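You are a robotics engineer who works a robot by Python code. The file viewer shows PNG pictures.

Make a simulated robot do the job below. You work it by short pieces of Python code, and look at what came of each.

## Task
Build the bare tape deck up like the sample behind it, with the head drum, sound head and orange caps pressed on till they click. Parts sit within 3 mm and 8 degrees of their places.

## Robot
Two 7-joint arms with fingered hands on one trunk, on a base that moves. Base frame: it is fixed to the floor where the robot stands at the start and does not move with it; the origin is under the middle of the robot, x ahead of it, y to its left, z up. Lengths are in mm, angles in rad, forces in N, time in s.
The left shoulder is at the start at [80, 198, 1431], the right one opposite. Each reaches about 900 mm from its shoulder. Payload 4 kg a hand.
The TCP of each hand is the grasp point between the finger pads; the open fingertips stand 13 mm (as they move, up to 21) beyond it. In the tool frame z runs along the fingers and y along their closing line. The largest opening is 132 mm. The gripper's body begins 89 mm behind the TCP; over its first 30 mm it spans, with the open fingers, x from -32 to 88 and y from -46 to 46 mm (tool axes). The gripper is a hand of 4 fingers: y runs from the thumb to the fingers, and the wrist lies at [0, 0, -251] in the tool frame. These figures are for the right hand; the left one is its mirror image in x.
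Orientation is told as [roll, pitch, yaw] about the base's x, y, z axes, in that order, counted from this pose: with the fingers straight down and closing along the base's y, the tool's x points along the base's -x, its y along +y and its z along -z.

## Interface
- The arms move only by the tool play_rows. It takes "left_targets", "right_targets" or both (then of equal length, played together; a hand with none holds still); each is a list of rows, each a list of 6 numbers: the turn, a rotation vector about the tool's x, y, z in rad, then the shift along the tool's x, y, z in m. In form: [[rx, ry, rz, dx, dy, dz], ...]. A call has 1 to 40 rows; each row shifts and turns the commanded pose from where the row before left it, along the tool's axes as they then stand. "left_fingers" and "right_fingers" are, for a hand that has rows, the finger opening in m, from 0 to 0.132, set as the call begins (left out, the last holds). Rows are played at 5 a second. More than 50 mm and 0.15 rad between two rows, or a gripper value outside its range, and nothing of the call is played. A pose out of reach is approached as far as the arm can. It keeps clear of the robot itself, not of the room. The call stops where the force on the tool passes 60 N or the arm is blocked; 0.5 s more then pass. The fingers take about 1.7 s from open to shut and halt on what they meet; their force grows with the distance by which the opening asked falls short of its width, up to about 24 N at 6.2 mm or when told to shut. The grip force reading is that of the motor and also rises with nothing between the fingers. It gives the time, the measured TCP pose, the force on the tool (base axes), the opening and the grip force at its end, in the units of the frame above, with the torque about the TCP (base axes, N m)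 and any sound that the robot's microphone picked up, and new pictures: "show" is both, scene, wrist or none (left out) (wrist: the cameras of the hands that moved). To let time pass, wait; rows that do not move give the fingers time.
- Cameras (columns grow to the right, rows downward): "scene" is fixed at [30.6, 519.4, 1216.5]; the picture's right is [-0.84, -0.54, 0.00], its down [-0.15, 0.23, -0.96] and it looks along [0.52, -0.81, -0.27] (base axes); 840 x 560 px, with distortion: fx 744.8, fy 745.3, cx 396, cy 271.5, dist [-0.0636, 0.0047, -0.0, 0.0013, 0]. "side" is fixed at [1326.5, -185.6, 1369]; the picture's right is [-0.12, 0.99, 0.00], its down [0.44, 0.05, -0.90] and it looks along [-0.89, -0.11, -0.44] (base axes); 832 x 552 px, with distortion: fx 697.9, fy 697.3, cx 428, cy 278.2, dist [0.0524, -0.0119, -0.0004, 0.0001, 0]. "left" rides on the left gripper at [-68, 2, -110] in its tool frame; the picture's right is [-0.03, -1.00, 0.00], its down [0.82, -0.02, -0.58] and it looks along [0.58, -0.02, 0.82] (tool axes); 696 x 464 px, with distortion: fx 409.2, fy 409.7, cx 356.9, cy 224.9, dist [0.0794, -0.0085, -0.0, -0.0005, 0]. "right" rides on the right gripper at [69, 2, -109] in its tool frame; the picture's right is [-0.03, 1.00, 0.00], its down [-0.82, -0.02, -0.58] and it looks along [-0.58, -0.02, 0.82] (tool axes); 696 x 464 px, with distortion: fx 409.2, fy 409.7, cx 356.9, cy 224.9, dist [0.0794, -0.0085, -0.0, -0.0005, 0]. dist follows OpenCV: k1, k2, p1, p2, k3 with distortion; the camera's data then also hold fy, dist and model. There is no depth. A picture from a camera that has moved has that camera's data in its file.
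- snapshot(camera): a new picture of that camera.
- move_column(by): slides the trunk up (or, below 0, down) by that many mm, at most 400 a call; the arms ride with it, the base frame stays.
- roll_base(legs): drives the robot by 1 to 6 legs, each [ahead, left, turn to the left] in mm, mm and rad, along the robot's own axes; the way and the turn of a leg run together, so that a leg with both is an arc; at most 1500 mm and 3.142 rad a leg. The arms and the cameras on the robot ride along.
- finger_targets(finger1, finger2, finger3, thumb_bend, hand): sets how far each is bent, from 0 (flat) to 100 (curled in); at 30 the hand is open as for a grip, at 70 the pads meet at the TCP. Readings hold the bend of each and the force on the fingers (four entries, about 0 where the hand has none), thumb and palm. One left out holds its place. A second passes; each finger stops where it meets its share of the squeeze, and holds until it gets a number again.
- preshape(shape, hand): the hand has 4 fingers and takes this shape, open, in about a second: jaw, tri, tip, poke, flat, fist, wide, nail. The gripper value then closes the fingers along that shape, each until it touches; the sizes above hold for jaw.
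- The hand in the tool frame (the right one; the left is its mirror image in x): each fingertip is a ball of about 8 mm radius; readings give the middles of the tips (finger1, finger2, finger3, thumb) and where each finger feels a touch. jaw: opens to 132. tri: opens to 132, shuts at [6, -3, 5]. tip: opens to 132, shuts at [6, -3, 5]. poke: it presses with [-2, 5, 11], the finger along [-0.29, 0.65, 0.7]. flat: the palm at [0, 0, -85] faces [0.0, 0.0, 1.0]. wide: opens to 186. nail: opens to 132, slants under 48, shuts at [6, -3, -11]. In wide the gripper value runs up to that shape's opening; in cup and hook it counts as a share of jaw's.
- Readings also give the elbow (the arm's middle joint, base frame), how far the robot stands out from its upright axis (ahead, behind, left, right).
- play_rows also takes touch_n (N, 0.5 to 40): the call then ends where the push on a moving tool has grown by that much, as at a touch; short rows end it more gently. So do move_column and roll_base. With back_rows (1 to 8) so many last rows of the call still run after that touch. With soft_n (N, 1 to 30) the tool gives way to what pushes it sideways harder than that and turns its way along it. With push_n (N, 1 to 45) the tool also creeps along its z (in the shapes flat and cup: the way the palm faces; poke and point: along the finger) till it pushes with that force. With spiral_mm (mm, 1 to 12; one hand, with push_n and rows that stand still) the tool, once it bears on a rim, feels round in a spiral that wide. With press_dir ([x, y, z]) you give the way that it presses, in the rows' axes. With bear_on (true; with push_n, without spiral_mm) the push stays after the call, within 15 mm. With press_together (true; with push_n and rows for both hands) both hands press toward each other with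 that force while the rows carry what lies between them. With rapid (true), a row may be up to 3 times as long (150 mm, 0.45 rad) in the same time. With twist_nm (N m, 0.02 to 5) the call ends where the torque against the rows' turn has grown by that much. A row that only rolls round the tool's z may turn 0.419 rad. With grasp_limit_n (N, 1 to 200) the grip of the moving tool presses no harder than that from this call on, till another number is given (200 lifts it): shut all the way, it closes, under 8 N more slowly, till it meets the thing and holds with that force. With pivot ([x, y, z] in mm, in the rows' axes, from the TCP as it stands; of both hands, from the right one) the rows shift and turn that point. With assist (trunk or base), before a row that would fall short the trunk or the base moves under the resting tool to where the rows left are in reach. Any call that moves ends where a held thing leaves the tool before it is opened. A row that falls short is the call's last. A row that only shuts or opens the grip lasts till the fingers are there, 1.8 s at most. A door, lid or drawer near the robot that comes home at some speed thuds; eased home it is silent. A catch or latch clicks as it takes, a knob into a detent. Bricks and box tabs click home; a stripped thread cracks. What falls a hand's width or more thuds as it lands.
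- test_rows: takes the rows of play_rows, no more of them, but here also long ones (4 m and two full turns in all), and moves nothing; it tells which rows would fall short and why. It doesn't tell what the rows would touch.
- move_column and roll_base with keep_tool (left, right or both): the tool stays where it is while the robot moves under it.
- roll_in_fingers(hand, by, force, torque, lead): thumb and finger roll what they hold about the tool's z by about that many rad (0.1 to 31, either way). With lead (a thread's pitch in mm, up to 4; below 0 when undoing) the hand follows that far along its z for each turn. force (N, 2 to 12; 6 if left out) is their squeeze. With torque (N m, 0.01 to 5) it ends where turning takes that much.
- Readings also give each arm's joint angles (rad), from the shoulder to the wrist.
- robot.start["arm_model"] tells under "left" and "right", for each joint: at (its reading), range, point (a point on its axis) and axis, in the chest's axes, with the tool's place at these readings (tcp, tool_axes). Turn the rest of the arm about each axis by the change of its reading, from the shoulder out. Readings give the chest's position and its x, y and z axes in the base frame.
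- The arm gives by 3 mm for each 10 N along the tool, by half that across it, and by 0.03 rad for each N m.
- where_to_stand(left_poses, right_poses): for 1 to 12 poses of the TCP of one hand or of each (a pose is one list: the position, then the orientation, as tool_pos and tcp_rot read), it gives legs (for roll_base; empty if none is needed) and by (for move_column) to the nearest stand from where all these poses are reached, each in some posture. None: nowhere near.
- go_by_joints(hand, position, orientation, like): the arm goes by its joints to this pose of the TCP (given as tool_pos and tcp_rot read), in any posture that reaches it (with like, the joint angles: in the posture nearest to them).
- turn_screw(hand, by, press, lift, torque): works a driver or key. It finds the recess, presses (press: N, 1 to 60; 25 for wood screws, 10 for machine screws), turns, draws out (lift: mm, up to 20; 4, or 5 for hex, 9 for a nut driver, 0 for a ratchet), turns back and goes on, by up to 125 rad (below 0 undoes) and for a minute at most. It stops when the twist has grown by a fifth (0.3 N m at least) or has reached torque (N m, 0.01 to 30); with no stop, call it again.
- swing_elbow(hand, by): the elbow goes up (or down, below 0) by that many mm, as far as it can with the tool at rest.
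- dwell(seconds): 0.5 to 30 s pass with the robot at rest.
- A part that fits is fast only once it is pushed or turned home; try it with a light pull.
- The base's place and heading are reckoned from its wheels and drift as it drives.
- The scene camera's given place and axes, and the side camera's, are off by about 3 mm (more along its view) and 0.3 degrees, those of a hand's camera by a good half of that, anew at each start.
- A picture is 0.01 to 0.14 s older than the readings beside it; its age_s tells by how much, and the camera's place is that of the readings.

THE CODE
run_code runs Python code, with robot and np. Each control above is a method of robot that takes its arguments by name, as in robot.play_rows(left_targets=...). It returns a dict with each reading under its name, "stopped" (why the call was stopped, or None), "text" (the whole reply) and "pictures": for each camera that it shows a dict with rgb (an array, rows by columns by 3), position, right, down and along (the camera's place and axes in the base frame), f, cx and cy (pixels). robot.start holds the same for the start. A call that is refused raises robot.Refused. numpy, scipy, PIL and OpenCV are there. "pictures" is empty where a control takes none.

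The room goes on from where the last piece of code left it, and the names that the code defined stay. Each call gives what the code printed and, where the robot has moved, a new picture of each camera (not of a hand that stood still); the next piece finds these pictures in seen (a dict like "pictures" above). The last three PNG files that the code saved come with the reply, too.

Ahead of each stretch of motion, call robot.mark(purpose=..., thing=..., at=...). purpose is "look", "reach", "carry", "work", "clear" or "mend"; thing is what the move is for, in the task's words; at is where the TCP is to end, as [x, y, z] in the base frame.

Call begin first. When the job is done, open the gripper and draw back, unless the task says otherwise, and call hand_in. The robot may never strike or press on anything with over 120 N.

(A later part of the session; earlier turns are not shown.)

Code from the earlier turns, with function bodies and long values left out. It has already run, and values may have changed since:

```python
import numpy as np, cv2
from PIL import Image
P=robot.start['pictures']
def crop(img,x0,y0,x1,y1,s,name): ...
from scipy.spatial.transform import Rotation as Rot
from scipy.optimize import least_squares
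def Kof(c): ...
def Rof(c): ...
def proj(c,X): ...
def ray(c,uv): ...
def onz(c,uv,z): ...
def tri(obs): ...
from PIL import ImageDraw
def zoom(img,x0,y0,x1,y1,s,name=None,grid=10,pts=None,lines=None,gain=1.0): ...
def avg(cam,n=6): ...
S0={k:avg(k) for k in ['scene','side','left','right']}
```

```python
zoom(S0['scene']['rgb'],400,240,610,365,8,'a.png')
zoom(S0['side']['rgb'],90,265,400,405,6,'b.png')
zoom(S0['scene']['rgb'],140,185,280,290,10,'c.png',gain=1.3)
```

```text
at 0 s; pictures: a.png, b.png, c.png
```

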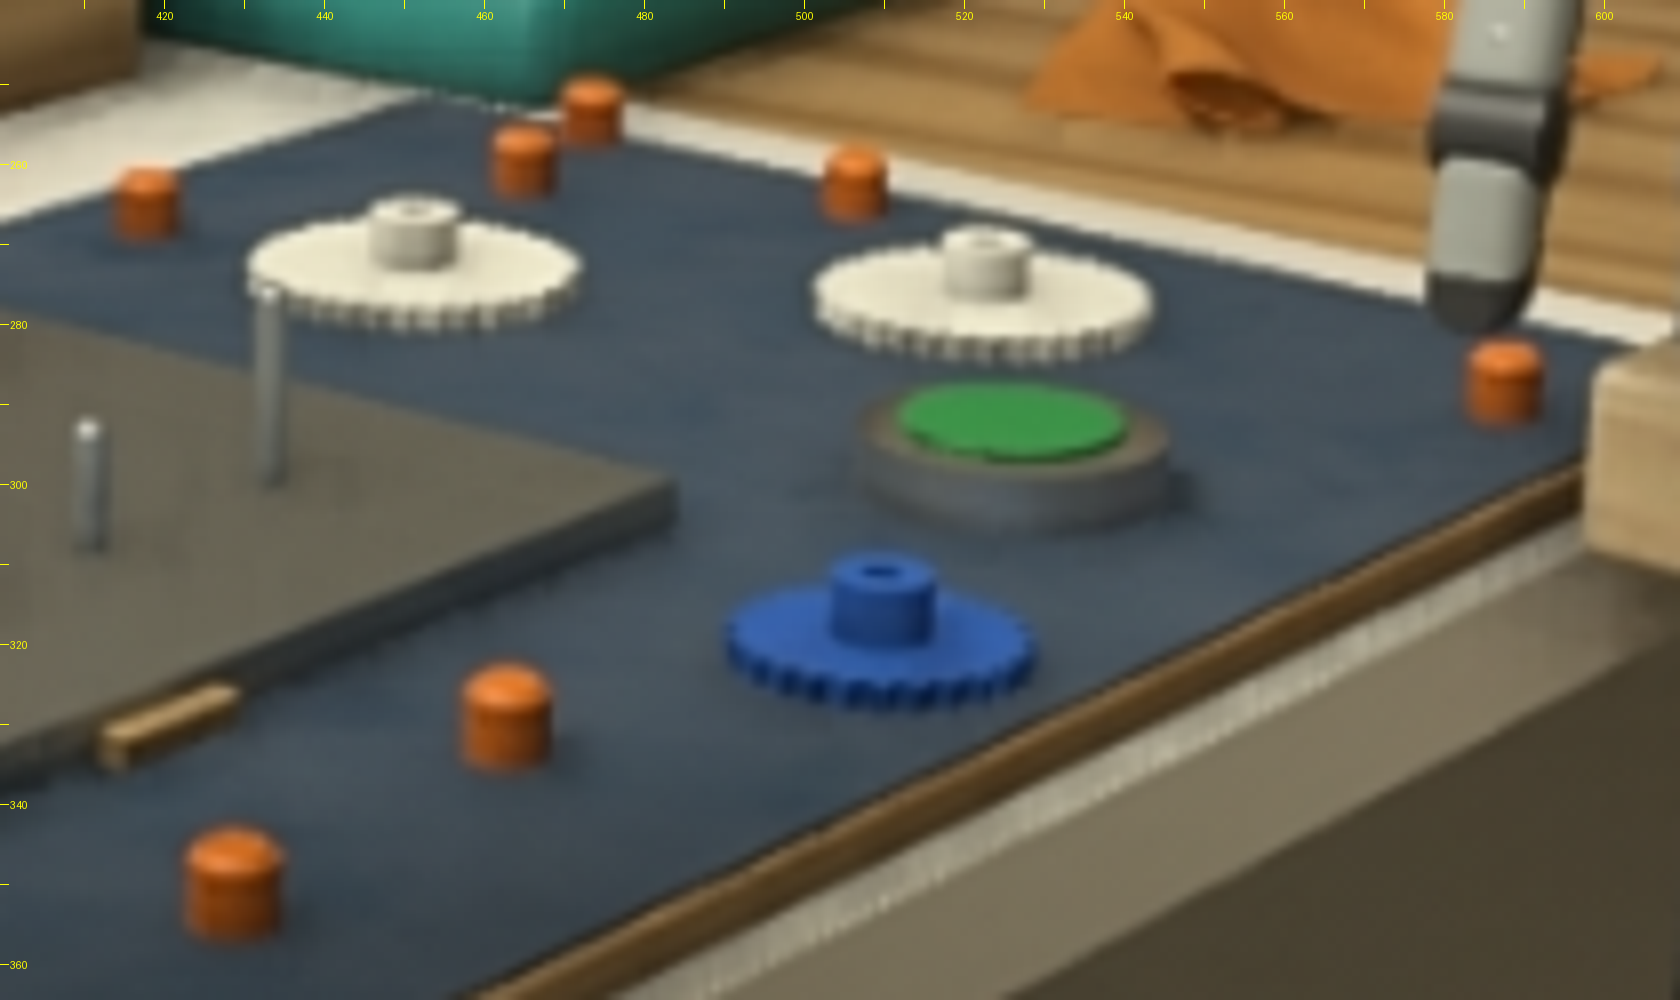

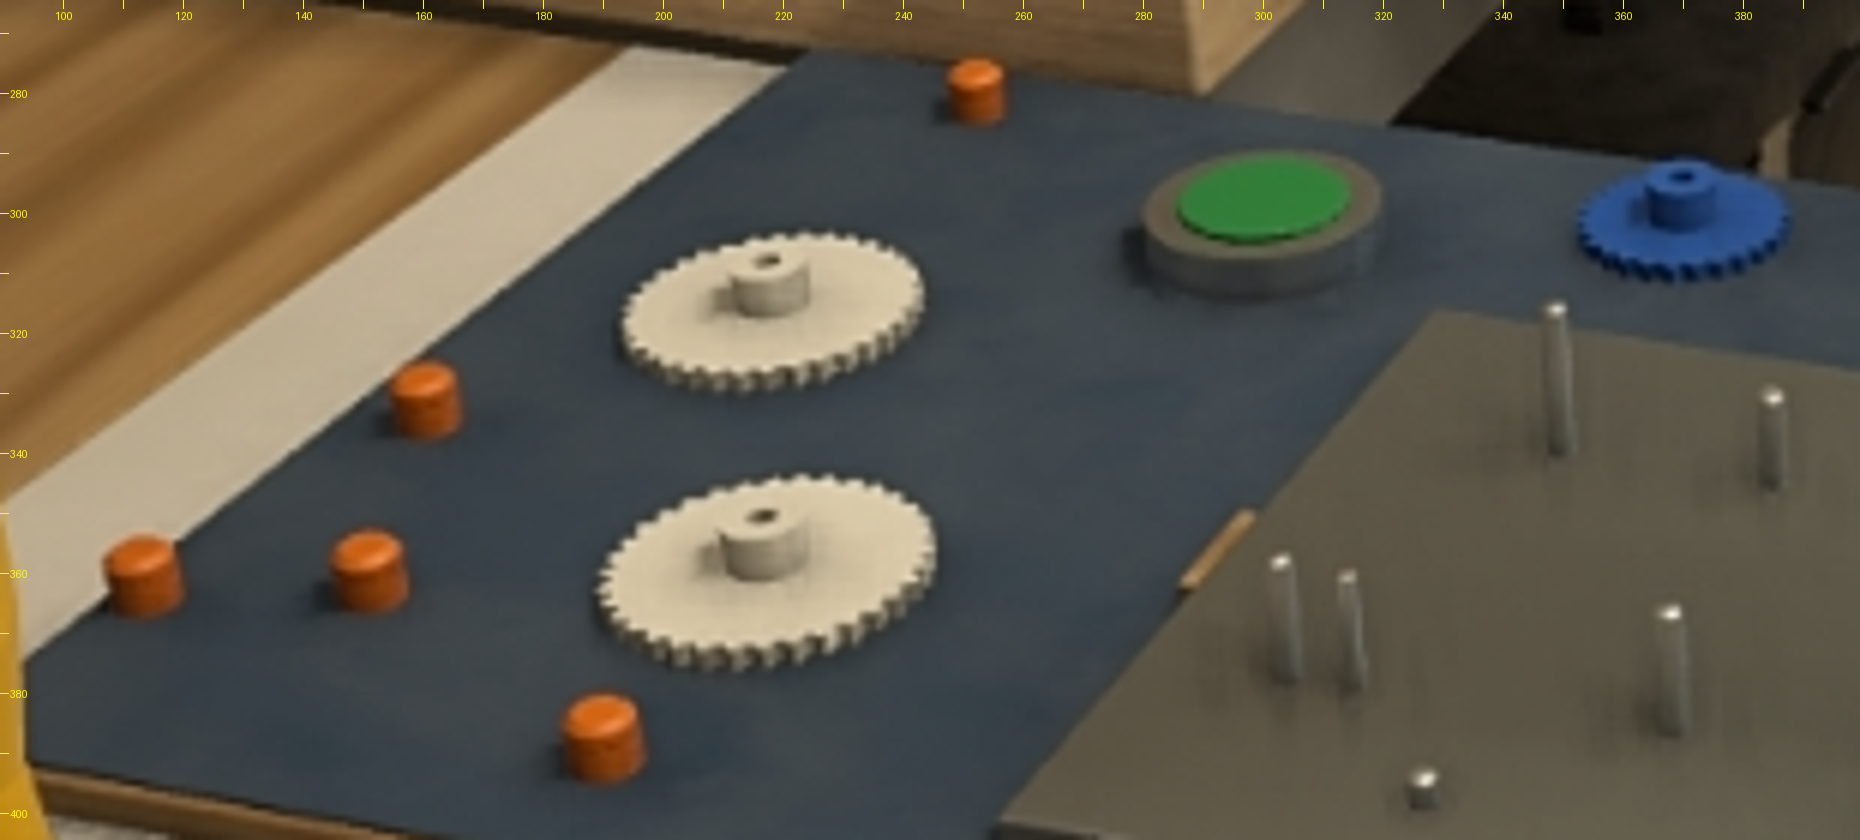

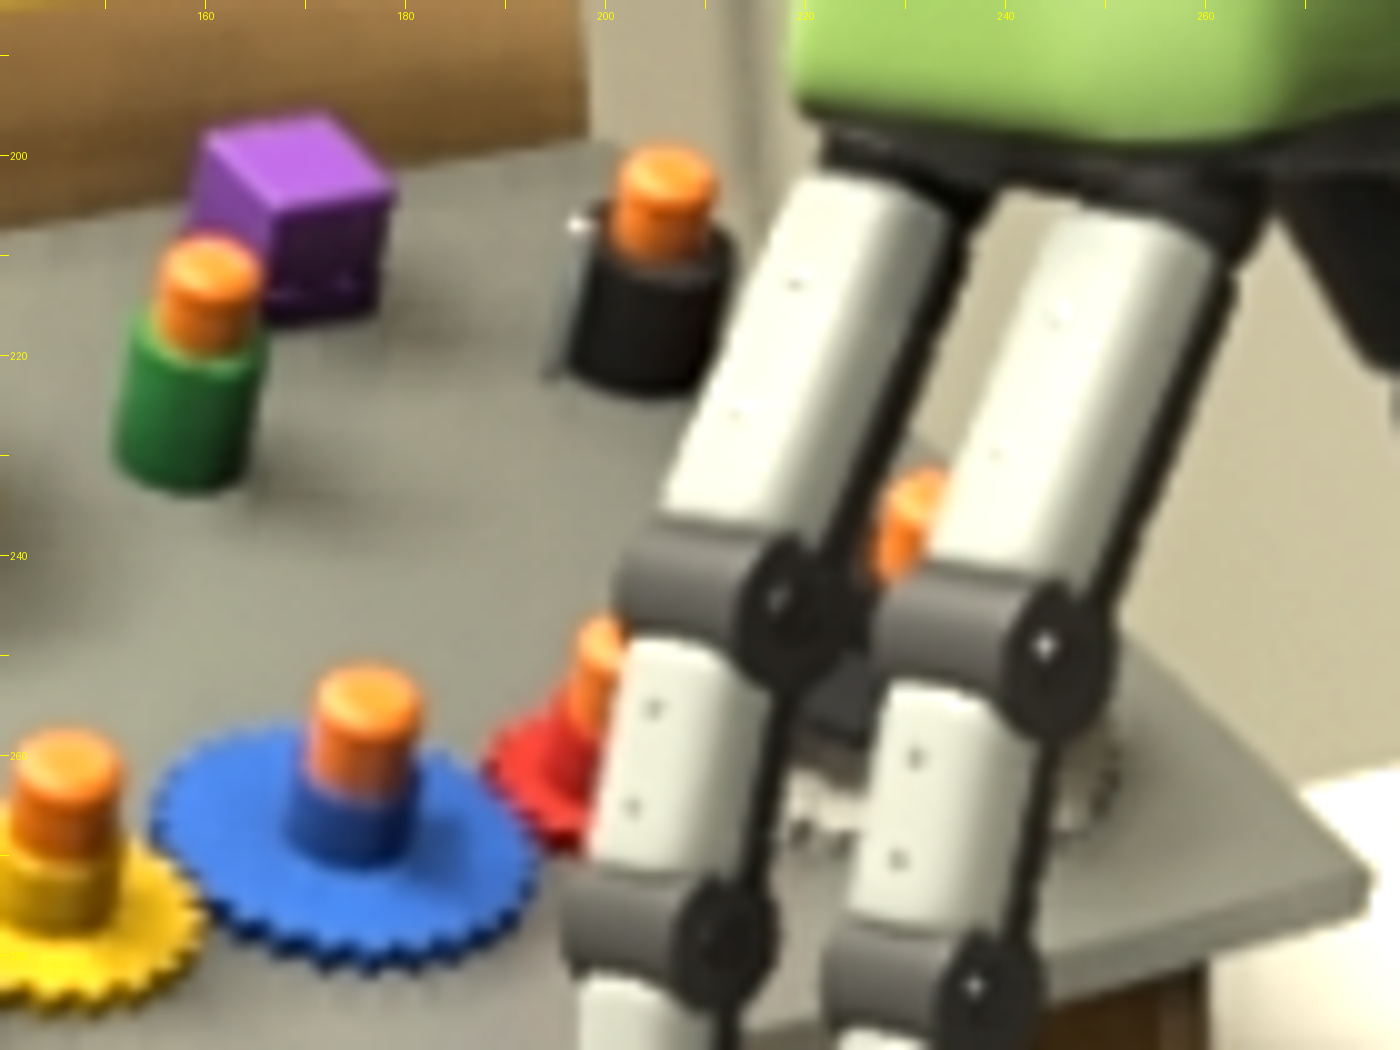

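```python
def Z(x0,y0,s): return lambda X,Y:(x0+X/s-.5,y0+Y/s-.5)
O={}  # name -> {view: uv}
def add(view,f,**kw):
    for k,v in kw.items(): O.setdefault(k,{})[view]=np.array(f(*v))
add('scene',Z(220,250,6),NL=(708,650),NR=(1587,298),FL=(62,411),G1b=(712,508),G1t=(705,344),G2b=(888,443),G2t=(883,347),G3b=(1029,391),G3t=(1025,299),G4b=(1149,349),G4t=(1146,257),G5b=(1284,300),G5t=(1281,155),R1b=(413,412),R1t=(408,292),Db=(600,335),Dt=(596,234),R2b=(825,281),R2t=(823,169),Cb=(998,218),Ct=(996,117),Pb=(1036,208),Pt=(1035,100))
add('side',Z(250,300,6),NR=(475,100),NL=(1738,286),FR=(38,608),FL=(1568,886),G5b=(600,240),G5t=(596,97),G4b=(813,274),G4t=(812,184),G3b=(994,299),G3t=(997,212),G2b=(1201,337),G2t=(1204,244),G1b=(1449,371),G1t=(1457,224),Pb=(327,469),Pt=(320,350),Cb=(394,477),Ct=(387,366),R2b=(711,521),R2t=(709,401),Db=(1014,606),Dt=(1016,493),R1b=(1360,632),R1t=(1365,508),Sb=(464,593),St=(464,567))
add('right',Z(140,250,4),NR=(571,414),G5b=(802,590),G5t=(800,755),G4b=(1024,607),G4t=(1035,705),G3b=(1207,623),G3t=(1227,722),G2b=(1406,640),G2t=(1437,742),blue=(787,219),drum=(248,291),cap1=(1189,318))
add('scene',Z(70,325,6),yellow=(724,82),red=(1153,104),black=(964,167),greenA=(1140,257),greenB=(1777,149),reelA=(248,254),reelB=(1513,382),brass=(707,353),cap3=(1269,624),s1=(792,634),s2=(915,653),s3=(984,592),s4=(864,574))
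add('side',Z(510,310,7),yellow=(639,871),red=(354,539),black=(699,523),greenA=(746,341),greenB=(136,115),reelA=(1408,991),reelB=(653,149),brass=(1160,552),cap3=(1115,130),s1=(1498,220),s4=(1387,228),s3=(1331,168),s2=(1440,161))
add('left',Z(80,0,3),greenA=(683,336),greenB=(1228,674),reelB=(740,691),cap3=(336,754),NL=(1178,500),G1t=(1718,354),G1b=(1595,282))
add('scene',Z(400,240,8),whiteA=(414,210),whiteB=(985,242),drum=(1012,419),blue=(881,572),cap1=(506,679),cap2=(234,846),cap4=(1505,352),cap5=(855,157),cap6=(592,87),cap7=(524,136),cap8=(146,178))
add('side',Z(90,265,6),whiteA=(762,516),whiteB=(767,261),drum=(1263,196),blue=(1681,177),cap4=(976,70),cap5=(424,375),cap6=(141,550),cap7=(367,544),cap8=(602,710))
add('side',Z(250,300,6),cap1=(1003,58),cap2=(1367,82))
def adj(c,p):
    d=dict(c); R=Rof(c)@Rot.from_rotvec(p[3:]).as_matrix().T
    d['position']=c['position']+p[:3]; d['right'],d['down'],d['along']=R; return d
views=['scene','side','left','right']
names=[k for k in O if len(O[k])>1]
X0=np.array([tri([(S0[v],uv) for v,uv in O[k].items()])[0] for k in names])
sig={'scene':(3,.005),'side':(3,.005),'left':(1.7,.003),'right':(1.7,.003)}
def res(p):
    cams={v:adj(S0[v],p[6*i:6*i+6]) for i,v in enumerate(views)}
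    X=p[24:].reshape(-1,3); r=[]
    for k,x in zip(names,X):
        for v,uv in O[k].items(): r+=list((proj(cams[v],x)[0]-uv)/0.4)
    for i,v in enumerate(views):
        r+=list(p[6*i:6*i+3]/sig[v][0])+list(p[6*i+3:6*i+6]/sig[v][1])
    zb=[x[2] for k,x in zip(names,X) if k in('NL','NR','FL') or (k[-1]=='b')]
    r+=list((np.array(zb)-np.mean(zb))/0.3)
    return np.array(r)
sol=least_squares(res,np.r_[np.zeros(24),X0.ravel()],loss='soft_l1',x_scale='jac')
C={v:adj(S0[v],sol.x[6*i:6*i+6]) for i,v in enumerate(views)}
for i,v in enumerate(views): print(v,sol.x[6*i:6*i+3],np.degrees(sol.x[6*i+3:6*i+6]))
W=dict(zip(names,sol.x[24:].reshape(-1,3)))
for k,x0 in zip(names,X0): print(k,W[k],x0,[np.round(proj(C[v],W[k])[0]-uv,1) for v,uv in O[k].items()])
zd=np.mean([W[k][2] for k in W if k[-1]=='b']);print(zd)
print(onz(C['side'],O['Sb']['side'],zd),onz(C['side'],O['FR']['side'],zd))
```

```text
scene [ 2.12 -5.93 -3.1 ] [ 0.    0.05 -0.25]
side [2.27 0.37 0.42] [ 0.02 -0.25  0.03]
left [0.31 0.25 0.46] [0.12 0.04 0.06]
right [-2.71  0.51  0.12] [0.04 0.09 0.05]
NL [ 529.55 -137.74  879.69] [ 531.25 -136.35  882.98] [array([-0.9, -0.6]), array([-0.2, -0.2]), array([-0. ,  0.2])]
NR [ 482.18 -434.32  879.88] [ 484.08 -432.93  882.88] [array([ 0. , -0.3]), array([-0.1, -0.4]), array([0.1, 0.1])]
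FL [ 735.84 -171.01  880.11] [ 738.47 -168.35  884.16] [array([-0. , -0.2]), array([ 0., -0.])]
G1b [ 572.59 -199.42  880.36] [ 574.77 -196.77  884.77] [array([0.4, 0.1]), array([-0.3, -0.2]), array([-0.2, -0.2])]
G1t [ 573.61 -198.62  917.05] [ 575.73 -196.26  921.19] [array([-0.1,  0.2]), array([ 0.1, -0. ]), array([0.1, 0. ])]
G2b [ 565.03 -252.86  880.16] [ 567.72 -252.2   882.9 ] [array([-0.2,  0.3]), array([-0.1, -0.5]), array([-0.,  0.])]
G2t [ 565.23 -252.48  902.84] [ 568.08 -251.75  905.68] [array([0.1, 0.1]), array([-0.1,  0.1]), array([0.1, 0.1])]
G3b [ 557.4  -298.73  880.59] [ 559.71 -297.97  883.73] [array([-0.1,  0.2]), array([0.1, 0.1]), array([-0.1, -0.2])]
G3t [ 557.62 -298.16  902.9 ] [ 560.28 -297.31  905.82] [array([0.1, 0.1]), array([-0.2,  0.1]), array([0.1, 0.1])]
G4b [ 551.1  -340.25  880.32] [ 553.08 -339.33  883.43] [array([-0.5,  0.1]), array([-0.1, -0.1]), array([-0. , -0.3])]
G4t [ 550.78 -339.72  902.96] [ 553.31 -338.79  906.01] [array([0.1, 0.2]), array([0., 0.]), array([-0. ,  0.1])]
G5b [ 543.08 -390.11  880.4 ] [ 544.79 -388.92  883.71] [array([-0.5, -0. ]), array([-0.1, -0. ]), array([-0. , -0.4])]
G5t [ 542.84 -389.13  916.92] [ 545.26 -387.97  920.1 ] [array([0.2, 0.3]), array([-0.1,  0. ]), array([0.1, 0.2])]
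R1b [ 666.88 -212.12  880.28] [ 669.87 -209.6   884.79] [array([-0. ,  0.2]), array([-0.1,  0. ])]
R1t [ 666.75 -211.98  909.03] [ 670.03 -209.61  913.33] [array([-0.,  0.]), array([-0., -0.])]
Db [ 666.42 -279.5   880.16] [ 669.44 -276.69  884.61] [array([-0.1,  0.1]), array([-0.1, -0.2])]
Dt [ 665.77 -278.88  905.8 ] [ 669.15 -276.12  910.27] [array([ 0.1, -0.1]), array([0.1, 0.1])]
R2b [ 646.04 -343.59  880.18] [ 649.17 -340.44  884.8 ] [array([ 0. , -0.1]), array([0., 0.])]
R2t [ 645.9  -343.01  908.87] [ 649.31 -339.98  913.53] [array([-0.1,  0.1]), array([-0. , -0.1])]
Cb [ 638.91 -410.77  880.25] [ 642.16 -407.15  885.24] [array([0. , 0.1]), array([-0. ,  0.1])]
Ct [ 639.21 -410.2   907.44] [ 642.62 -406.71  912.25] [array([-0.1,  0.1]), array([-0. , -0.1])]
Pb [ 636.93 -425.36  880.06] [ 639.98 -421.76  884.59] [array([-0.1, -0.2]), array([-0. , -0.2])]
Pt [ 636.79 -424.67  908.74] [ 640.2  -421.12  913.63] [array([-0.1,  0.2]), array([-0.1, -0.2])]
blue [ 420.76 -386.81  886.22] [ 422.36 -385.83  889.54] [array([-0. , -0.2]), array([-0.2, -0.3]), array([ 0.1, -0. ])]
drum [ 439.08 -488.47  883.65] [ 440.66 -486.64  887.4 ] [array([-0.1,  0. ]), array([0.1, 0. ]), array([0.1, 0.1])]
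cap1 [ 452.99 -311.37  882.88] [ 455.14 -310.75  886.02] [array([-0. ,  0.1]), array([0.2, 0.1]), array([0.1, 0.1])]
yellow [709.44 -75.99 886.33] [711.68 -73.58 890.16] [array([ 0.1, -0.1]), array([0.1, 0.1])]
red [ 626.44 -115.16  886.24] [ 628.97 -113.03  890.15] [array([ 0.1, -0.1]), array([0.1, 0.1])]
black [623.14 -58.48 892.31] [625.37 -56.4  896.02] [array([ 0.1, -0.1]), array([0.1, 0.1])]
greenA [564.51 -43.89 892.27] [566.56 -43.28 895.76] [array([ 0., -0.]), array([0.3, 0. ]), array([0.1, 0. ])]
greenB [ 497.16 -151.32  892.06] [ 499.85 -149.86  895.98] [array([0., 0.]), array([0.1, 0. ]), array([0.1, 0. ])]
reelA [719.91  34.08 884.42] [720.83  36.9  887.76] [array([ 0.1, -0.1]), array([0.1, 0.1])]
reelB [484.37 -51.6  884.42] [486.97 -51.1  887.8 ] [array([ 0.1, -0.1]), array([0.2, 0. ]), array([ 0., -0.])]
brass [611.06  18.94 885.33] [612.44  21.24 888.75] [array([-0.,  0.]), array([-0., -0.])]
cap3 [463.14  38.12 882.72] [465.1  38.4 885.4] [array([ 0., -0.]), array([-0.1,  0.2]), array([-0.1,  0.1])]
s1 [506.95  96.5  893.87] [507.57  98.85 897.04] [array([-0.1,  0.1]), array([-0.1, -0.1])]
s2 [486.6   90.95 894.14] [487.3   93.22 897.31] [array([-0.1,  0.1]), array([-0.2, -0.1])]
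s3 [492.09  70.51 894.03] [492.99  72.62 897.29] [array([ 0., -0.]), array([0., 0.])]
s4 [512.48  76.   893.71] [513.33  78.21 896.96] [array([ 0., -0.]), array([0., 0.])]
whiteA [ 599.88 -551.    886.28] [ 603.16 -546.49  891.37] [array([ 0., -0.]), array([0., 0.])]
whiteB [ 490.04 -594.87  885.78] [ 493.24 -590.53  890.78] [array([ 0.1, -0.2]), array([0.1, 0.2])]
cap2 [ 453.89 -223.61  882.67] [ 456.29 -221.67  886.77] [array([ 0.1, -0.1]), array([0.1, 0.2])]
cap4 [ 376.42 -584.86  882.45] [ 379.4  -581.11  887.39] [array([-0. ,  0.1]), array([-0. , -0.1])]
cap5 [ 545.73 -653.56  882.71] [ 549.04 -648.44  887.95] [array([ 0., -0.]), array([0., 0.])]
cap6 [ 622.55 -678.4   882.68] [ 625.84 -672.6   888.15] [array([-0. ,  0.1]), array([-0. , -0.1])]
cap7 [ 615.59 -631.89  882.85] [ 618.9  -626.5   888.05] [array([ 0.1, -0.3]), array([0.1, 0.2])]
cap8 [ 668.11 -556.48  882.63] [ 671.39 -551.46  887.74] [array([ 0.2, -0.3]), array([0.1, 0.2])]
880.2759104015968
[ 675.75 -386.57  880.28] [ 690.28 -467.23  880.28]
at 0 s; pictures: none, as the robot has not moved
```

```python
zoom(S0['scene']['rgb'],480,180,840,560,3,'a.png',gain=1.4,grid=20)
zoom(S0['side']['rgb'],200,60,720,340,3,'b.png',gain=1.4,grid=20)
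zoom(S0['left']['rgb'],100,220,600,464,3,'c.png',gain=1.2,grid=20)
```

```text
at 0 s; pictures: a.png, b.png, c.png
```

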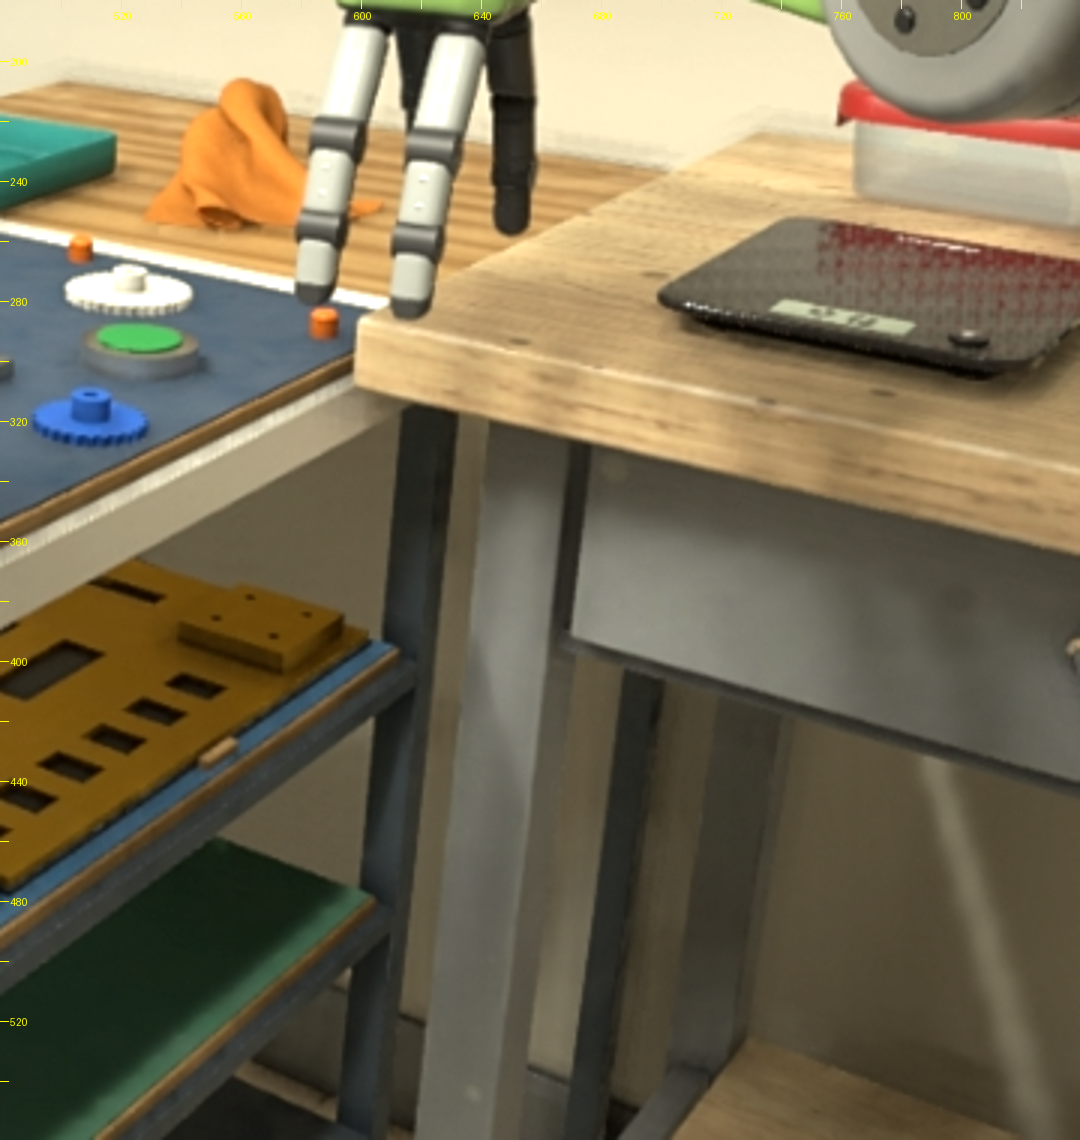

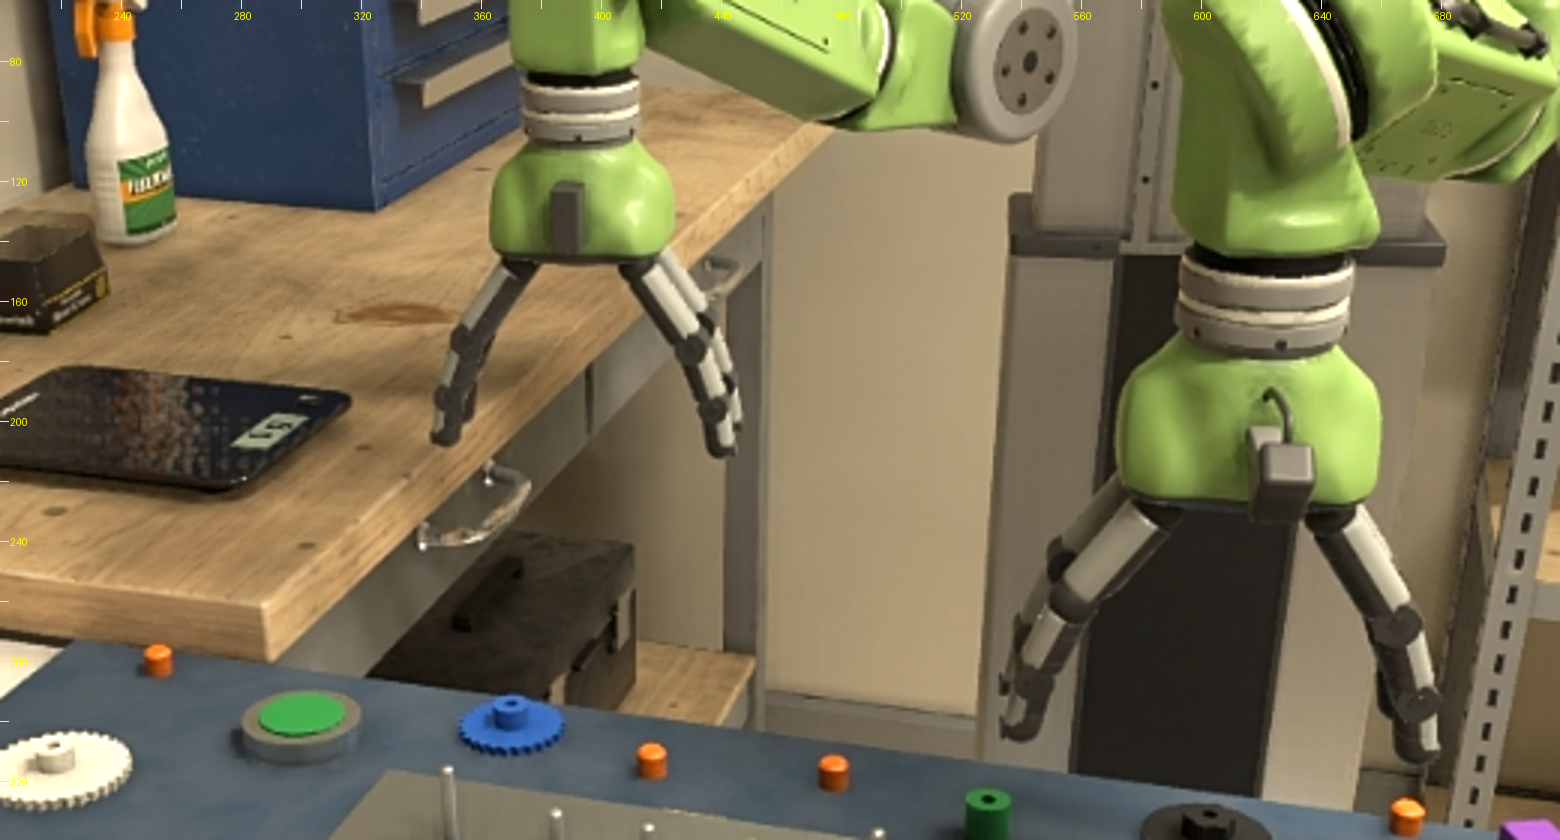

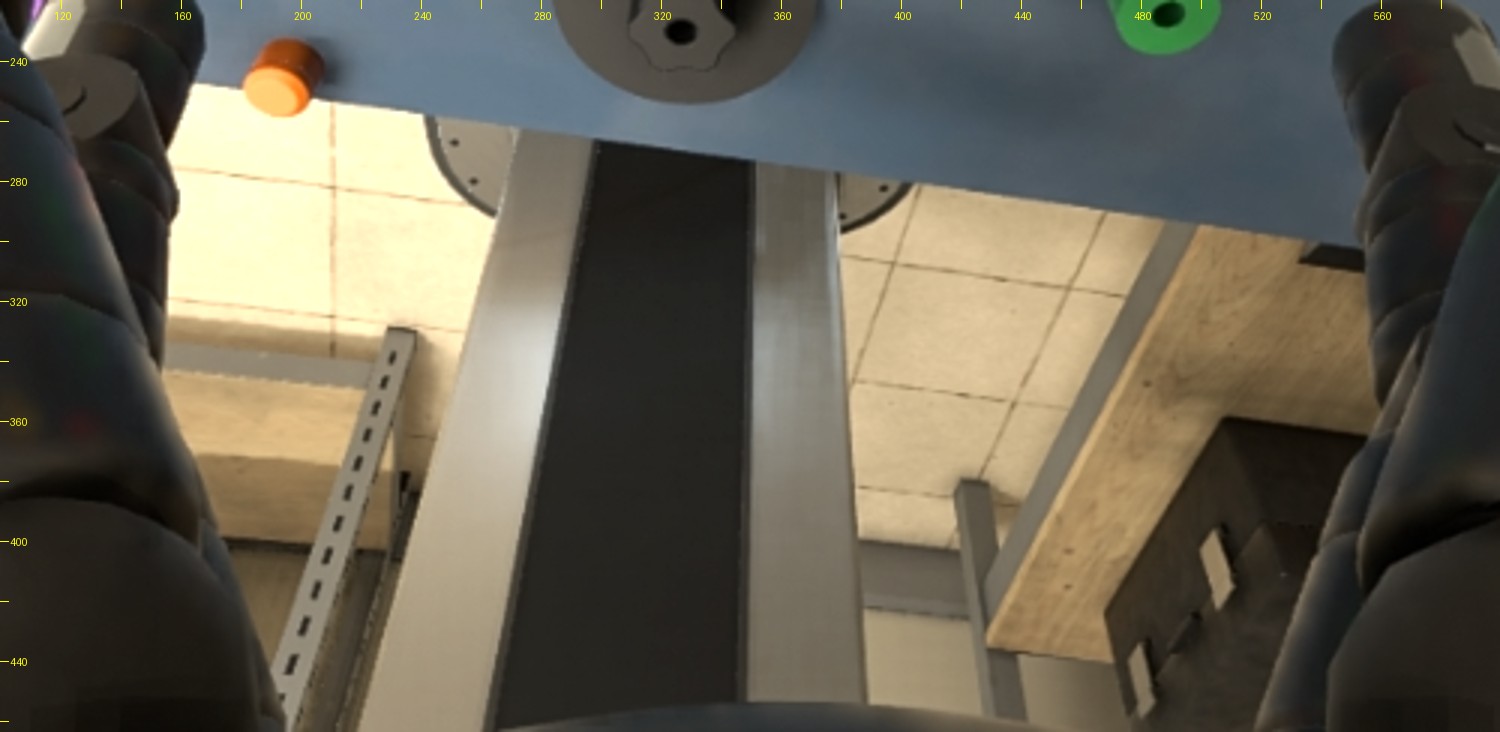

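```python
fa=Z(480,180,3);fb=Z(200,60,3);fc=Z(100,220,3)
X,e=tri([(C['scene'],fa(358,322)),(C['side'],fb(265,606))]);print('bench corner top',X,e);zb=X[2]
print(tri([(C['scene'],fa(356,387)),(C['side'],fb(270,660))]))
print('bench edge',onz(C['side'],fb(810,125),zb),onz(C['scene'],fa(1079,472),zb),onz(C['scene'],fa(760,135),zb))
print('handle',tri([(C['scene'],fa(1075,652)),(C['side'],fb(420,540))]))
print('leg floor',onz(C['left'],fc(970,482),0))
print('base',[onz(C['left'],fc(*p),250) for p in [(425,117),(497,215),(840,232),(912,185)]])
# mat edges
zm=872.2
print('mat',[onz(C['scene'],p,zm) for p in [(232,473),(58,371),(453,252)]],onz(C['side'],(224,273),zm))
print('table corner',onz(C['scene'],(222,505),zm-8))
# sample points
fs=Z(0,140,5); fd=Z(510,310,7); fe=Z(250,300,6)
print('sample G1 cap',tri([(C['scene'],fs(552,600)),(C['side'],fd(970,905))]))
print('sample G2 cap',tri([(C['scene'],fs(735,605)),(C['side'],fd(505,935))]))
print('sample G3 cap',tri([(C['scene'],fs(885,572)),(C['side'],fd(140,868))]))
print('sample back top right',tri([(C['scene'],fs(980,72)),(C['side'],fe(256,660))]))
print('sample back top left',tri([(C['scene'],fs(28,176)),(C['side'],(765,498))]))
print('tool block', tri([(C['scene'],(355,153)),(C['side'],(63,316))]))
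import inspect
print([m for m in dir(robot) if not m.startswith('_')])
```

```text
bench corner top [ 343.6  -535.85  895.3 ] [array([ 0.1, -0.2]), array([0.1, 0.2])]
(array([ 342.1 , -536.48,  861.86]), [array([ 0.2, -0.4]), array([0.1, 0.4])])
bench edge [-888.07 -331.51  895.3 ] [  24.45 -486.14  895.3 ] [  246.29 -1125.14   895.3 ]
handle (array([  13.66, -537.17,  795.9 ]), [array([-0.5,  0.9]), array([-0.2, -0.6])])
leg floor [-975.7  -400.18    0.  ]
base [array([-82.97, 225.94, 250.  ]), array([-203.02,  174.16,  250.  ]), array([-216.67, -153.68,  250.  ]), array([-153.1 , -217.39,  250.  ])]
mat [array([458.33, 109.1 , 872.2 ]), array([786.92,  58.87, 872.2 ]), array([ 668.16, -684.87,  872.2 ])] [ 350.93 -642.44  872.2 ]
table corner [439.57 140.74 864.2 ]
sample G1 cap (array([825.12, -56.03, 975.26]), [array([ 0.4, -0.2]), array([0.6, 0.4])])
sample G2 cap (array([ 822.42, -110.77,  962.22]), [array([ 0.5, -0.3]), array([0.6, 0.6])])
sample G3 cap (array([ 815.42, -156.53,  962.41]), [array([ 0.4, -0.3]), array([0.5, 0.6])])
sample back top right (array([ 950.5 , -326.78, 1073.89]), [array([ 0.2, -0.3]), array([0.4, 0.8])])
sample back top left (array([ 996.89,  -29.58, 1074.21]), [array([ 1.1, -0.2]), array([2.6, 1.2])])
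tool block (array([ 816.75, -581.53, 1056.98]), [array([-0.1,  0.3]), array([-0.2, -0.6])])
['Refused', 'start']
at 0 s; pictures: none, as the robot has not moved
```

```python
AM=robot.start['arm_model']
R0=np.diag([-1.,1,-1])
def Rrpy(rpy): return Rot.from_euler('xyz',rpy).as_matrix()@R0
def fk(h,q):
    m=AM[h];R=np.eye(3);t=np.zeros(3);pts=[]
    for i in range(7):
        p=np.array(m['point'][i]);a=np.array(m['axis'][i]);a=a/np.linalg.norm(a)
        pts.append(R@p+t)
        Ri=Rot.from_rotvec(a*(q[i]-m['at'][i])).as_matrix()
        t=t+R@(p-Ri@p);R=R@Ri
    return R@np.array(m['tcp'])+t,R@np.array(m['tool_axes']).T,pts
def ik(h,p,Rt,q0=None):
    m=AM[h];rg=np.array(m['range']);q0=np.array(m['at']) if q0 is None else q0
    def r(q):
        x,R,_=fk(h,q);return np.r_[x-p,200*Rot.from_matrix(R@Rt.T).as_rotvec(),0.3*(q-rg.mean(1))/(rg[:,1]-rg[:,0])*2]
    s=least_squares(r,np.clip(q0,rg[:,0]+.06,rg[:,1]-.06),bounds=(rg[:,0]+.05,rg[:,1]-.05),max_nfev=60)
    return s.x,np.linalg.norm(s.fun[:6])
PIN={k:(W[k+'b'][:2]+W[k+'t'][:2])/2 for k in ['G1','G2','G3','G4','G5','R1','R2','D','P','C']};PIN['S']=np.array([675.7,-386.5])
Lt={k:W[k][:2] for k in ['yellow','red','black','greenA','greenB','reelA','reelB','brass','cap3','cap2']};Lt['head']=np.array([499.5,83.5])
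Lt.update({k:PIN[k] for k in ['G1','G4','G5','R1','R2','D','P','S']})
Rt_={k:W[k][:2] for k in ['whiteA','whiteB','blue','drum','cap1','cap2','cap4','cap5','cap6','cap7','cap8']};Rt_.update({k:PIN[k] for k in ['G1','G5','R1','R2','D','P']})
for bx,by,hd,dz in [(68,-173,-.3,-170),(68,-173,-.3,-220)]:
    print('stand',bx,by,hd,dz)
    Rb=Rot.from_euler('z',hd).as_matrix()
    for h,T in (('left',Lt),('right',Rt_)):
        for k,xy in T.items():
            p=Rb.T@(np.r_[xy,885]-np.array([bx+1.7,by-1.7,1431+dz]))
            q,e=ik(h,p,Rb.T@Rrpy([0,0,-.158]))
            sh=np.array(AM[h]['point'][1]);_,_,pts=fk(h,q)
            print(h,k,'err %.1f'%e,'dist %.0f'%np.linalg.norm(p+[0,0,251]-sh),q,'elbow z %.0f'%(pts[3][2]+1431+dz))
print(robot.where_to_stand(left_poses=[[*Lt[k],885,0,0,-.158] for k in ['P','S','reelA','cap3','head']],right_poses=[[*Rt_[k],885,0,0,-.158] for k in ['cap6','cap8','cap4','D','blue']])['text'])
```

```text
stand 68 -173 -0.3 -170
left yellow err 12.9 dist 527 [ 0.17  0.83 -0.4   1.66  1.89  2.81 -2.85] elbow z 1010
left red err 42.9 dist 455 [ 0.05  0.53 -0.4   2.09  1.89  2.81 -2.73] elbow z 954
left black err 46.3 dist 442 [ 0.18  0.48 -0.4   2.16  1.89  2.81 -2.86] elbow z 947
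left greenA err 0.0 dist 385 [ 0.2  -0.46  1.32  1.19  1.89  2.81 -2.88] elbow z 1028
left greenB err 58.4 dist 351 [-0.15  0.14 -0.37  2.52  1.89  2.81 -2.53] elbow z 923
left reelA err 0.0 dist 534 [ 0.38  0.38  0.64  0.96  2.07  2.61 -2.88] elbow z 1048
left reelB err 0.0 dist 312 [ 0.15 -0.84  1.42  1.47  1.89  2.81 -2.82] elbow z 1028
left brass err 52.1 dist 428 [ 0.35  0.42 -0.4   2.23  1.9   2.8  -2.95] elbow z 941
left cap3 err 0.0 dist 293 [ 0.47 -1.06  1.59  1.44  2.09  2.58 -2.95] elbow z 1052
left cap2 err 0.0 dist 355 [-0.41 -0.63  1.39  1.29  1.89  2.81 -2.27] elbow z 1028
left head err 10.1 dist 335 [ 0.58 -0.9   1.61  1.24  2.17  2.47 -2.95] elbow z 1053
left G1 err 47.8 dist 436 [-0.18  0.45 -0.4   2.19  1.89  2.81 -2.5 ] elbow z 944
left G4 err 0.0 dist 498 [-0.46  0.2   0.76  1.07  1.93  2.77 -2.18] elbow z 1031
left G5 err 0.0 dist 527 [-0.54  0.36  0.63  1.01  2.02  2.66 -2.  ] elbow z 1042
left R1 err 15.2 dist 523 [-0.11  0.81 -0.4   1.68  1.89  2.81 -2.56] elbow z 1006
left R2 err 0.0 dist 570 [-0.35  0.59  0.46  0.87  2.18  2.46 -2.04] elbow z 1069
left D err 0.0 dist 552 [-0.23  0.52  0.45  1.    2.08  2.59 -2.26] elbow z 1051
left P err 0.0 dist 616 [-0.47  0.87  0.27  0.61  2.37  2.19 -1.73] elbow z 1116
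left S err 0.0 dist 619 [-0.38  0.9   0.25  0.58  2.39  2.16 -1.81] elbow z 1121
right whiteA err 0.0 dist 555 [0.01 0.53 0.46 0.98 2.1  2.57 0.38] elbow z 1054
right whiteB err 0.0 dist 473 [0.18 0.05 0.91 1.08 1.89 2.81 0.  ] elbow z 1028
right blue err 0.0 dist 358 [-0.29 -0.61  1.38  1.28  1.89  2.81  0.47] elbow z 1028
right drum err 0.0 dist 389 [-0.02 -0.44  1.3   1.18  1.89  2.81  0.19] elbow z 1028
right cap1 err 0.0 dist 395 [-0.5  -0.4   1.28  1.16  1.89  2.81  0.68] elbow z 1028
right cap2 err 0.0 dist 421 [-0.71 -0.25  1.19  1.11  1.89  2.81  0.89] elbow z 1028
right cap4 err 0.0 dist 375 [ 0.3  -0.52  1.34  1.22  1.89  2.81 -0.12] elbow z 1028
right cap5 err 0.0 dist 547 [0.23 0.49 0.48 1.   2.07 2.61 0.13] elbow z 1049
right cap6 err 0.0 dist 625 [0.2  0.95 0.19 0.57 2.41 2.13 0.5 ] elbow z 1128
right cap7 err 0.0 dist 598 [0.14 0.76 0.32 0.75 2.29 2.32 0.44] elbow z 1092
right cap8 err 0.0 dist 620 [-0.01  0.91  0.22  0.61  2.39  2.16  0.69] elbow z 1120
right G1 err 0.0 dist 537 [-0.66  0.45  0.48  1.07  2.01  2.69  0.96] elbow z 1040
right G5 err 0.0 dist 474 [-0.29  0.06  0.9   1.08  1.89  2.81  0.47] elbow z 1028
right R1 err 0.0 dist 619 [-0.59  0.91  0.21  0.62  2.38  2.17  1.26] elbow z 1118
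right R2 err 0.0 dist 576 [-0.37  0.63  0.39  0.88  2.19  2.45  0.85] elbow z 1070
right D err 0.0 dist 603 [-0.48  0.79  0.29  0.73  2.31  2.29  1.08] elbow z 1097
right P err 0.0 dist 567 [-0.23  0.59  0.42  0.92  2.16  2.5   0.67] elbow z 1062
stand 68 -173 -0.3 -220
left yellow err 43.2 dist 517 [ 0.17  0.85 -0.4   1.73  1.89  2.81 -2.85] elbow z 965
left red err 71.2 dist 444 [ 0.05  0.52 -0.4   2.22  1.89  2.81 -2.73] elbow z 903
left black err 74.3 dist 430 [ 0.18  0.47 -0.4   2.29  1.89  2.81 -2.86] elbow z 896
left greenA err 7.1 dist 372 [ 0.2  -0.56  1.61  1.03  1.89  2.81 -2.88] elbow z 1016
left greenB err 13.0 dist 337 [-0.15 -0.76  1.61  1.25  1.89  2.81 -2.53] elbow z 1005
left reelA err 0.0 dist 525 [ 0.38  0.34  0.94  0.73  2.    2.69 -2.95] elbow z 1039
left reelB err 14.4 dist 295 [ 0.14 -0.98  1.61  1.48  1.89  2.81 -2.82] elbow z 1003
left brass err 0.0 dist 416 [ 0.36 -0.32  1.6   0.74  1.98  2.71 -2.95] elbow z 1037
left cap3 err 23.1 dist 275 [ 0.43 -1.1   1.61  1.57  2.    2.67 -2.95] elbow z 1006
left cap2 err 12.6 dist 340 [-0.41 -0.74  1.61  1.23  1.89  2.81 -2.27] elbow z 1006
left head err 33.3 dist 320 [ 0.55 -0.95  1.61  1.42  2.09  2.55 -2.95] elbow z 1003
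left G1 err 0.0 dist 424 [-0.18 -0.25  1.49  0.81  1.89  2.81 -2.5 ] elbow z 1028
left G4 err 0.0 dist 488 [-0.46  0.14  1.12  0.79  1.89  2.81 -2.22] elbow z 1028
left G5 err 0.0 dist 517 [-0.54  0.33  0.89  0.83  1.89  2.81 -2.14] elbow z 1028
left R1 err 0.0 dist 513 [-0.11  0.3   0.93  0.82  1.89  2.81 -2.56] elbow z 1028
left R2 err 0.0 dist 561 [-0.35  0.6   0.57  0.83  2.02  2.67 -2.21] elbow z 1041
left D err 0.0 dist 543 [-0.23  0.49  0.69  0.85  1.94  2.76 -2.4 ] elbow z 1032
left P err 0.0 dist 607 [-0.47  0.88  0.34  0.64  2.25  2.38 -1.86] elbow z 1082
left S err 0.0 dist 611 [-0.38  0.91  0.32  0.62  2.27  2.35 -1.93] elbow z 1086
right whiteA err 0.0 dist 546 [0.01 0.53 0.6  0.92 1.89 2.81 0.17] elbow z 1028
right whiteB err 0.0 dist 462 [ 0.18 -0.02  1.29  0.78  1.89  2.81  0.  ] elbow z 1028
right blue err 11.9 dist 344 [-0.29 -0.72  1.61  1.21  1.89  2.81  0.47] elbow z 1007
right drum err 5.6 dist 376 [-0.02 -0.54  1.61  0.99  1.89  2.81  0.19] elbow z 1019
right cap1 err 3.9 dist 382 [-0.5  -0.5   1.61  0.95  1.89  2.81  0.68] elbow z 1022
right cap2 err 0.0 dist 409 [-0.71 -0.34  1.55  0.83  1.89  2.81  0.89] elbow z 1028
right cap4 err 9.1 dist 361 [ 0.3  -0.62  1.61  1.1   1.89  2.81 -0.12] elbow z 1012
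right cap5 err 0.0 dist 538 [ 0.23  0.47  0.68  0.89  1.89  2.81 -0.05] elbow z 1028
right cap6 err 0.0 dist 617 [0.2  0.96 0.25 0.63 2.28 2.33 0.37] elbow z 1091
right cap7 err 0.0 dist 590 [0.14 0.79 0.37 0.79 2.13 2.53 0.28] elbow z 1059
right cap8 err 0.0 dist 612 [-0.01  0.93  0.27  0.66  2.26  2.36  0.56] elbow z 1084
right G1 err 0.0 dist 527 [-0.66  0.39  0.8   0.85  1.89  2.81  0.84] elbow z 1028
right G5 err 0.0 dist 464 [-0.29 -0.01  1.28  0.78  1.89  2.81  0.47] elbow z 1028
right R1 err 0.0 dist 611 [-0.59  0.93  0.26  0.67  2.25  2.38  1.13] elbow z 1082
right R2 err 0.0 dist 567 [-0.37  0.67  0.43  0.91  1.99  2.71  0.65] elbow z 1037
right D err 0.0 dist 595 [-0.48  0.82  0.33  0.77  2.16  2.5   0.92] elbow z 1063
right P err 0.0 dist 558 [-0.23  0.62  0.48  0.94  1.92  2.78  0.44] elbow z 1031
legs: None
by: None
at 0 s; pictures: scene, side
```

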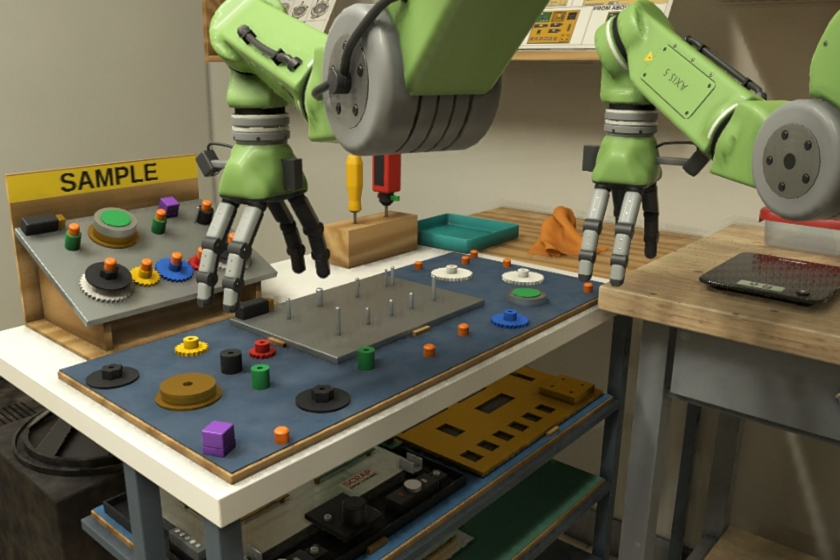

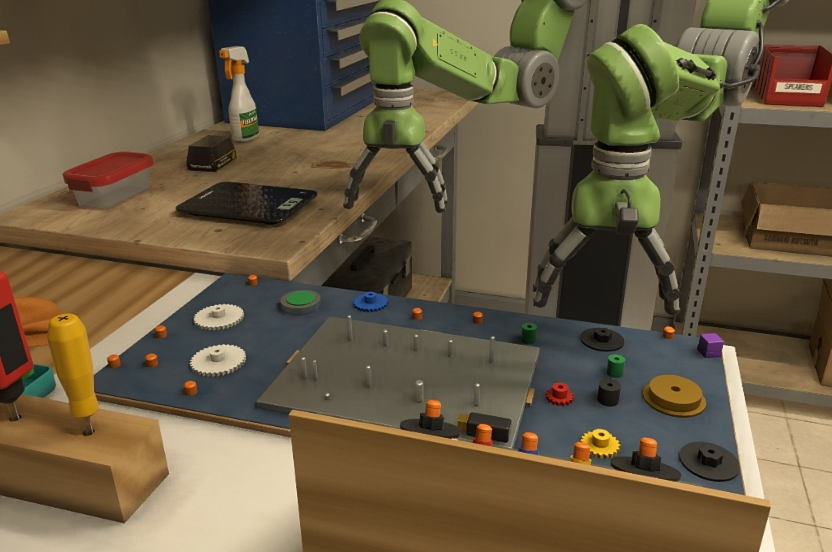

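```python
m=AM['right'];rg=np.array(m['range'])
pts=[]
for q2 in np.linspace(rg[1,0]+.06,rg[1,1]-.06,70):
  for q3 in np.linspace(rg[2,0]+.06,rg[2,1]-.06,16):
    for q4 in np.linspace(rg[3,0]+.06,rg[3,1]-.06,26):
        pts.append((q2,q3,q4))
pts=np.array(pts)
# planar model
p=np.array(m['point']);u=p[5]-p[1];u[2]=0;u/=np.linalg.norm(u)
pl=lambda v:v@u+1j*v[2]
l1,l2,l3=pl(p[2]-p[1]),pl(p[3]-p[2]),pl(p[5]-p[3]);a5=pl(np.array(m['axis'][4]))
a1=pts[:,0]-m['at'][1];a2=a1+pts[:,1]-m['at'][2];a3=a2+pts[:,2]-m['at'][3]
w=l1*np.exp(1j*a1)+l2*np.exp(1j*a2)+l3*np.exp(1j*a3)
ax=a5*np.exp(1j*a3)
el=np.degrees(np.arcsin(ax.imag/abs(ax)));print(abs(l1),abs(l2),abs(l3),np.degrees(np.angle(a5)))
ok=(el<26.5)
for dz in range(40,320,20):
    s=ok&(abs(w.imag+dz)<5)&(w.real>0)
    print(dz,w.real[s].min().round(),w.real[s].max().round())
for bx,by,hd in [(68,-173,-.158),(68,-173,-.3),(75,-180,-.25),(75,-180,-.35)]:
    Rb=Rot.from_euler('z',hd).as_matrix()[:2,:2]
    sl=np.array([bx,by])+Rb@[79,198];sr=np.array([bx,by])+Rb@[79,-198]
    print(bx,by,hd);print({k:round(np.linalg.norm(v-sl)) for k,v in Lt.items()});print({k:round(np.linalg.norm(v-sr)) for k,v in Rt_.items()})
```

```text
167.97755485572569 171.76762850717807 307.21654312856674 25.03101056838497
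40 449.0 644.0
60 435.0 634.0
80 404.0 642.0
100 350.0 637.0
120 237.0 625.0
140 221.0 632.0
160 90.0 626.0
180 94.0 615.0
200 100.0 616.0
220 60.0 608.0
240 51.0 597.0
260 53.0 593.0
280 54.0 585.0
300 6.0 572.0
68 -173 -0.158
{'yellow': 539, 'red': 466, 'black': 451, 'greenA': 391, 'greenB': 358, 'reelA': 543, 'reelB': 313, 'brass': 434, 'cap3': 287, 'cap2': 362, 'head': 331, 'G1': 448, 'G4': 512, 'G5': 542, 'R1': 538, 'R2': 587, 'D': 568, 'P': 633, 'S': 637}
{'whiteA': 514, 'whiteB': 432, 'blue': 306, 'drum': 342, 'cap1': 345, 'cap2': 374, 'cap4': 332, 'cap5': 510, 'cap6': 588, 'cap7': 560, 'cap8': 580, 'G1': 493, 'G5': 428, 'R1': 577, 'R2': 532, 'D': 561, 'P': 524}
68 -173 -0.3
{'yellow': 512, 'red': 438, 'black': 424, 'greenA': 364, 'greenB': 328, 'reelA': 520, 'reelB': 286, 'brass': 410, 'cap3': 265, 'cap2': 332, 'head': 311, 'G1': 418, 'G4': 482, 'G5': 512, 'R1': 508, 'R2': 557, 'D': 538, 'P': 603, 'S': 607}
{'whiteA': 541, 'whiteB': 456, 'blue': 336, 'drum': 369, 'cap1': 375, 'cap2': 403, 'cap4': 353, 'cap5': 533, 'cap6': 612, 'cap7': 585, 'cap8': 608, 'G1': 523, 'G5': 458, 'R1': 607, 'R2': 563, 'D': 591, 'P': 553}
75 -180 -0.25
{'yellow': 513, 'red': 439, 'black': 426, 'greenA': 366, 'greenB': 330, 'reelA': 521, 'reelB': 287, 'brass': 411, 'cap3': 267, 'cap2': 333, 'head': 313, 'G1': 419, 'G4': 483, 'G5': 513, 'R1': 509, 'R2': 558, 'D': 539, 'P': 604, 'S': 608}
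{'whiteA': 522, 'whiteB': 438, 'blue': 318, 'drum': 350, 'cap1': 359, 'cap2': 389, 'cap4': 335, 'cap5': 515, 'cap6': 594, 'cap7': 567, 'cap8': 589, 'G1': 508, 'G5': 440, 'R1': 592, 'R2': 546, 'D': 575, 'P': 535}
75 -180 -0.35
{'yellow': 495, 'red': 420, 'black': 408, 'greenA': 348, 'greenB': 309, 'reelA': 506, 'reelB': 269, 'brass': 396, 'cap3': 253, 'cap2': 312, 'head': 301, 'G1': 398, 'G4': 462, 'G5': 492, 'R1': 489, 'R2': 536, 'D': 518, 'P': 583, 'S': 586}
{'whiteA': 542, 'whiteB': 456, 'blue': 340, 'drum': 370, 'cap1': 381, 'cap2': 409, 'cap4': 352, 'cap5': 532, 'cap6': 612, 'cap7': 585, 'cap8': 609, 'G1': 529, 'G5': 462, 'R1': 613, 'R2': 567, 'D': 596, 'P': 556}
at 0 s; pictures: none, as the robot has not moved
```

```python
zoom(S0['scene']['rgb'],5,190,185,335,10,'a.png',gain=1.25)
zoom(S0['scene']['rgb'],150,190,190,225,30,'b.png',gain=1.5,grid=5)
a=zoom(S0['scene']['rgb'],195,415,245,462,18,gain=1.5,grid=5);b=zoom(S0['side']['rgb'],690,325,732,365,21,gain=1.6,grid=5)
im=Image.new('RGB',(a.width+b.width,max(a.height,b.height)));im.paste(a,(0,0));im.paste(b,(a.width,0));im.save('c.png')
```

```text
at 0 s; pictures: a.png, b.png, c.png
```

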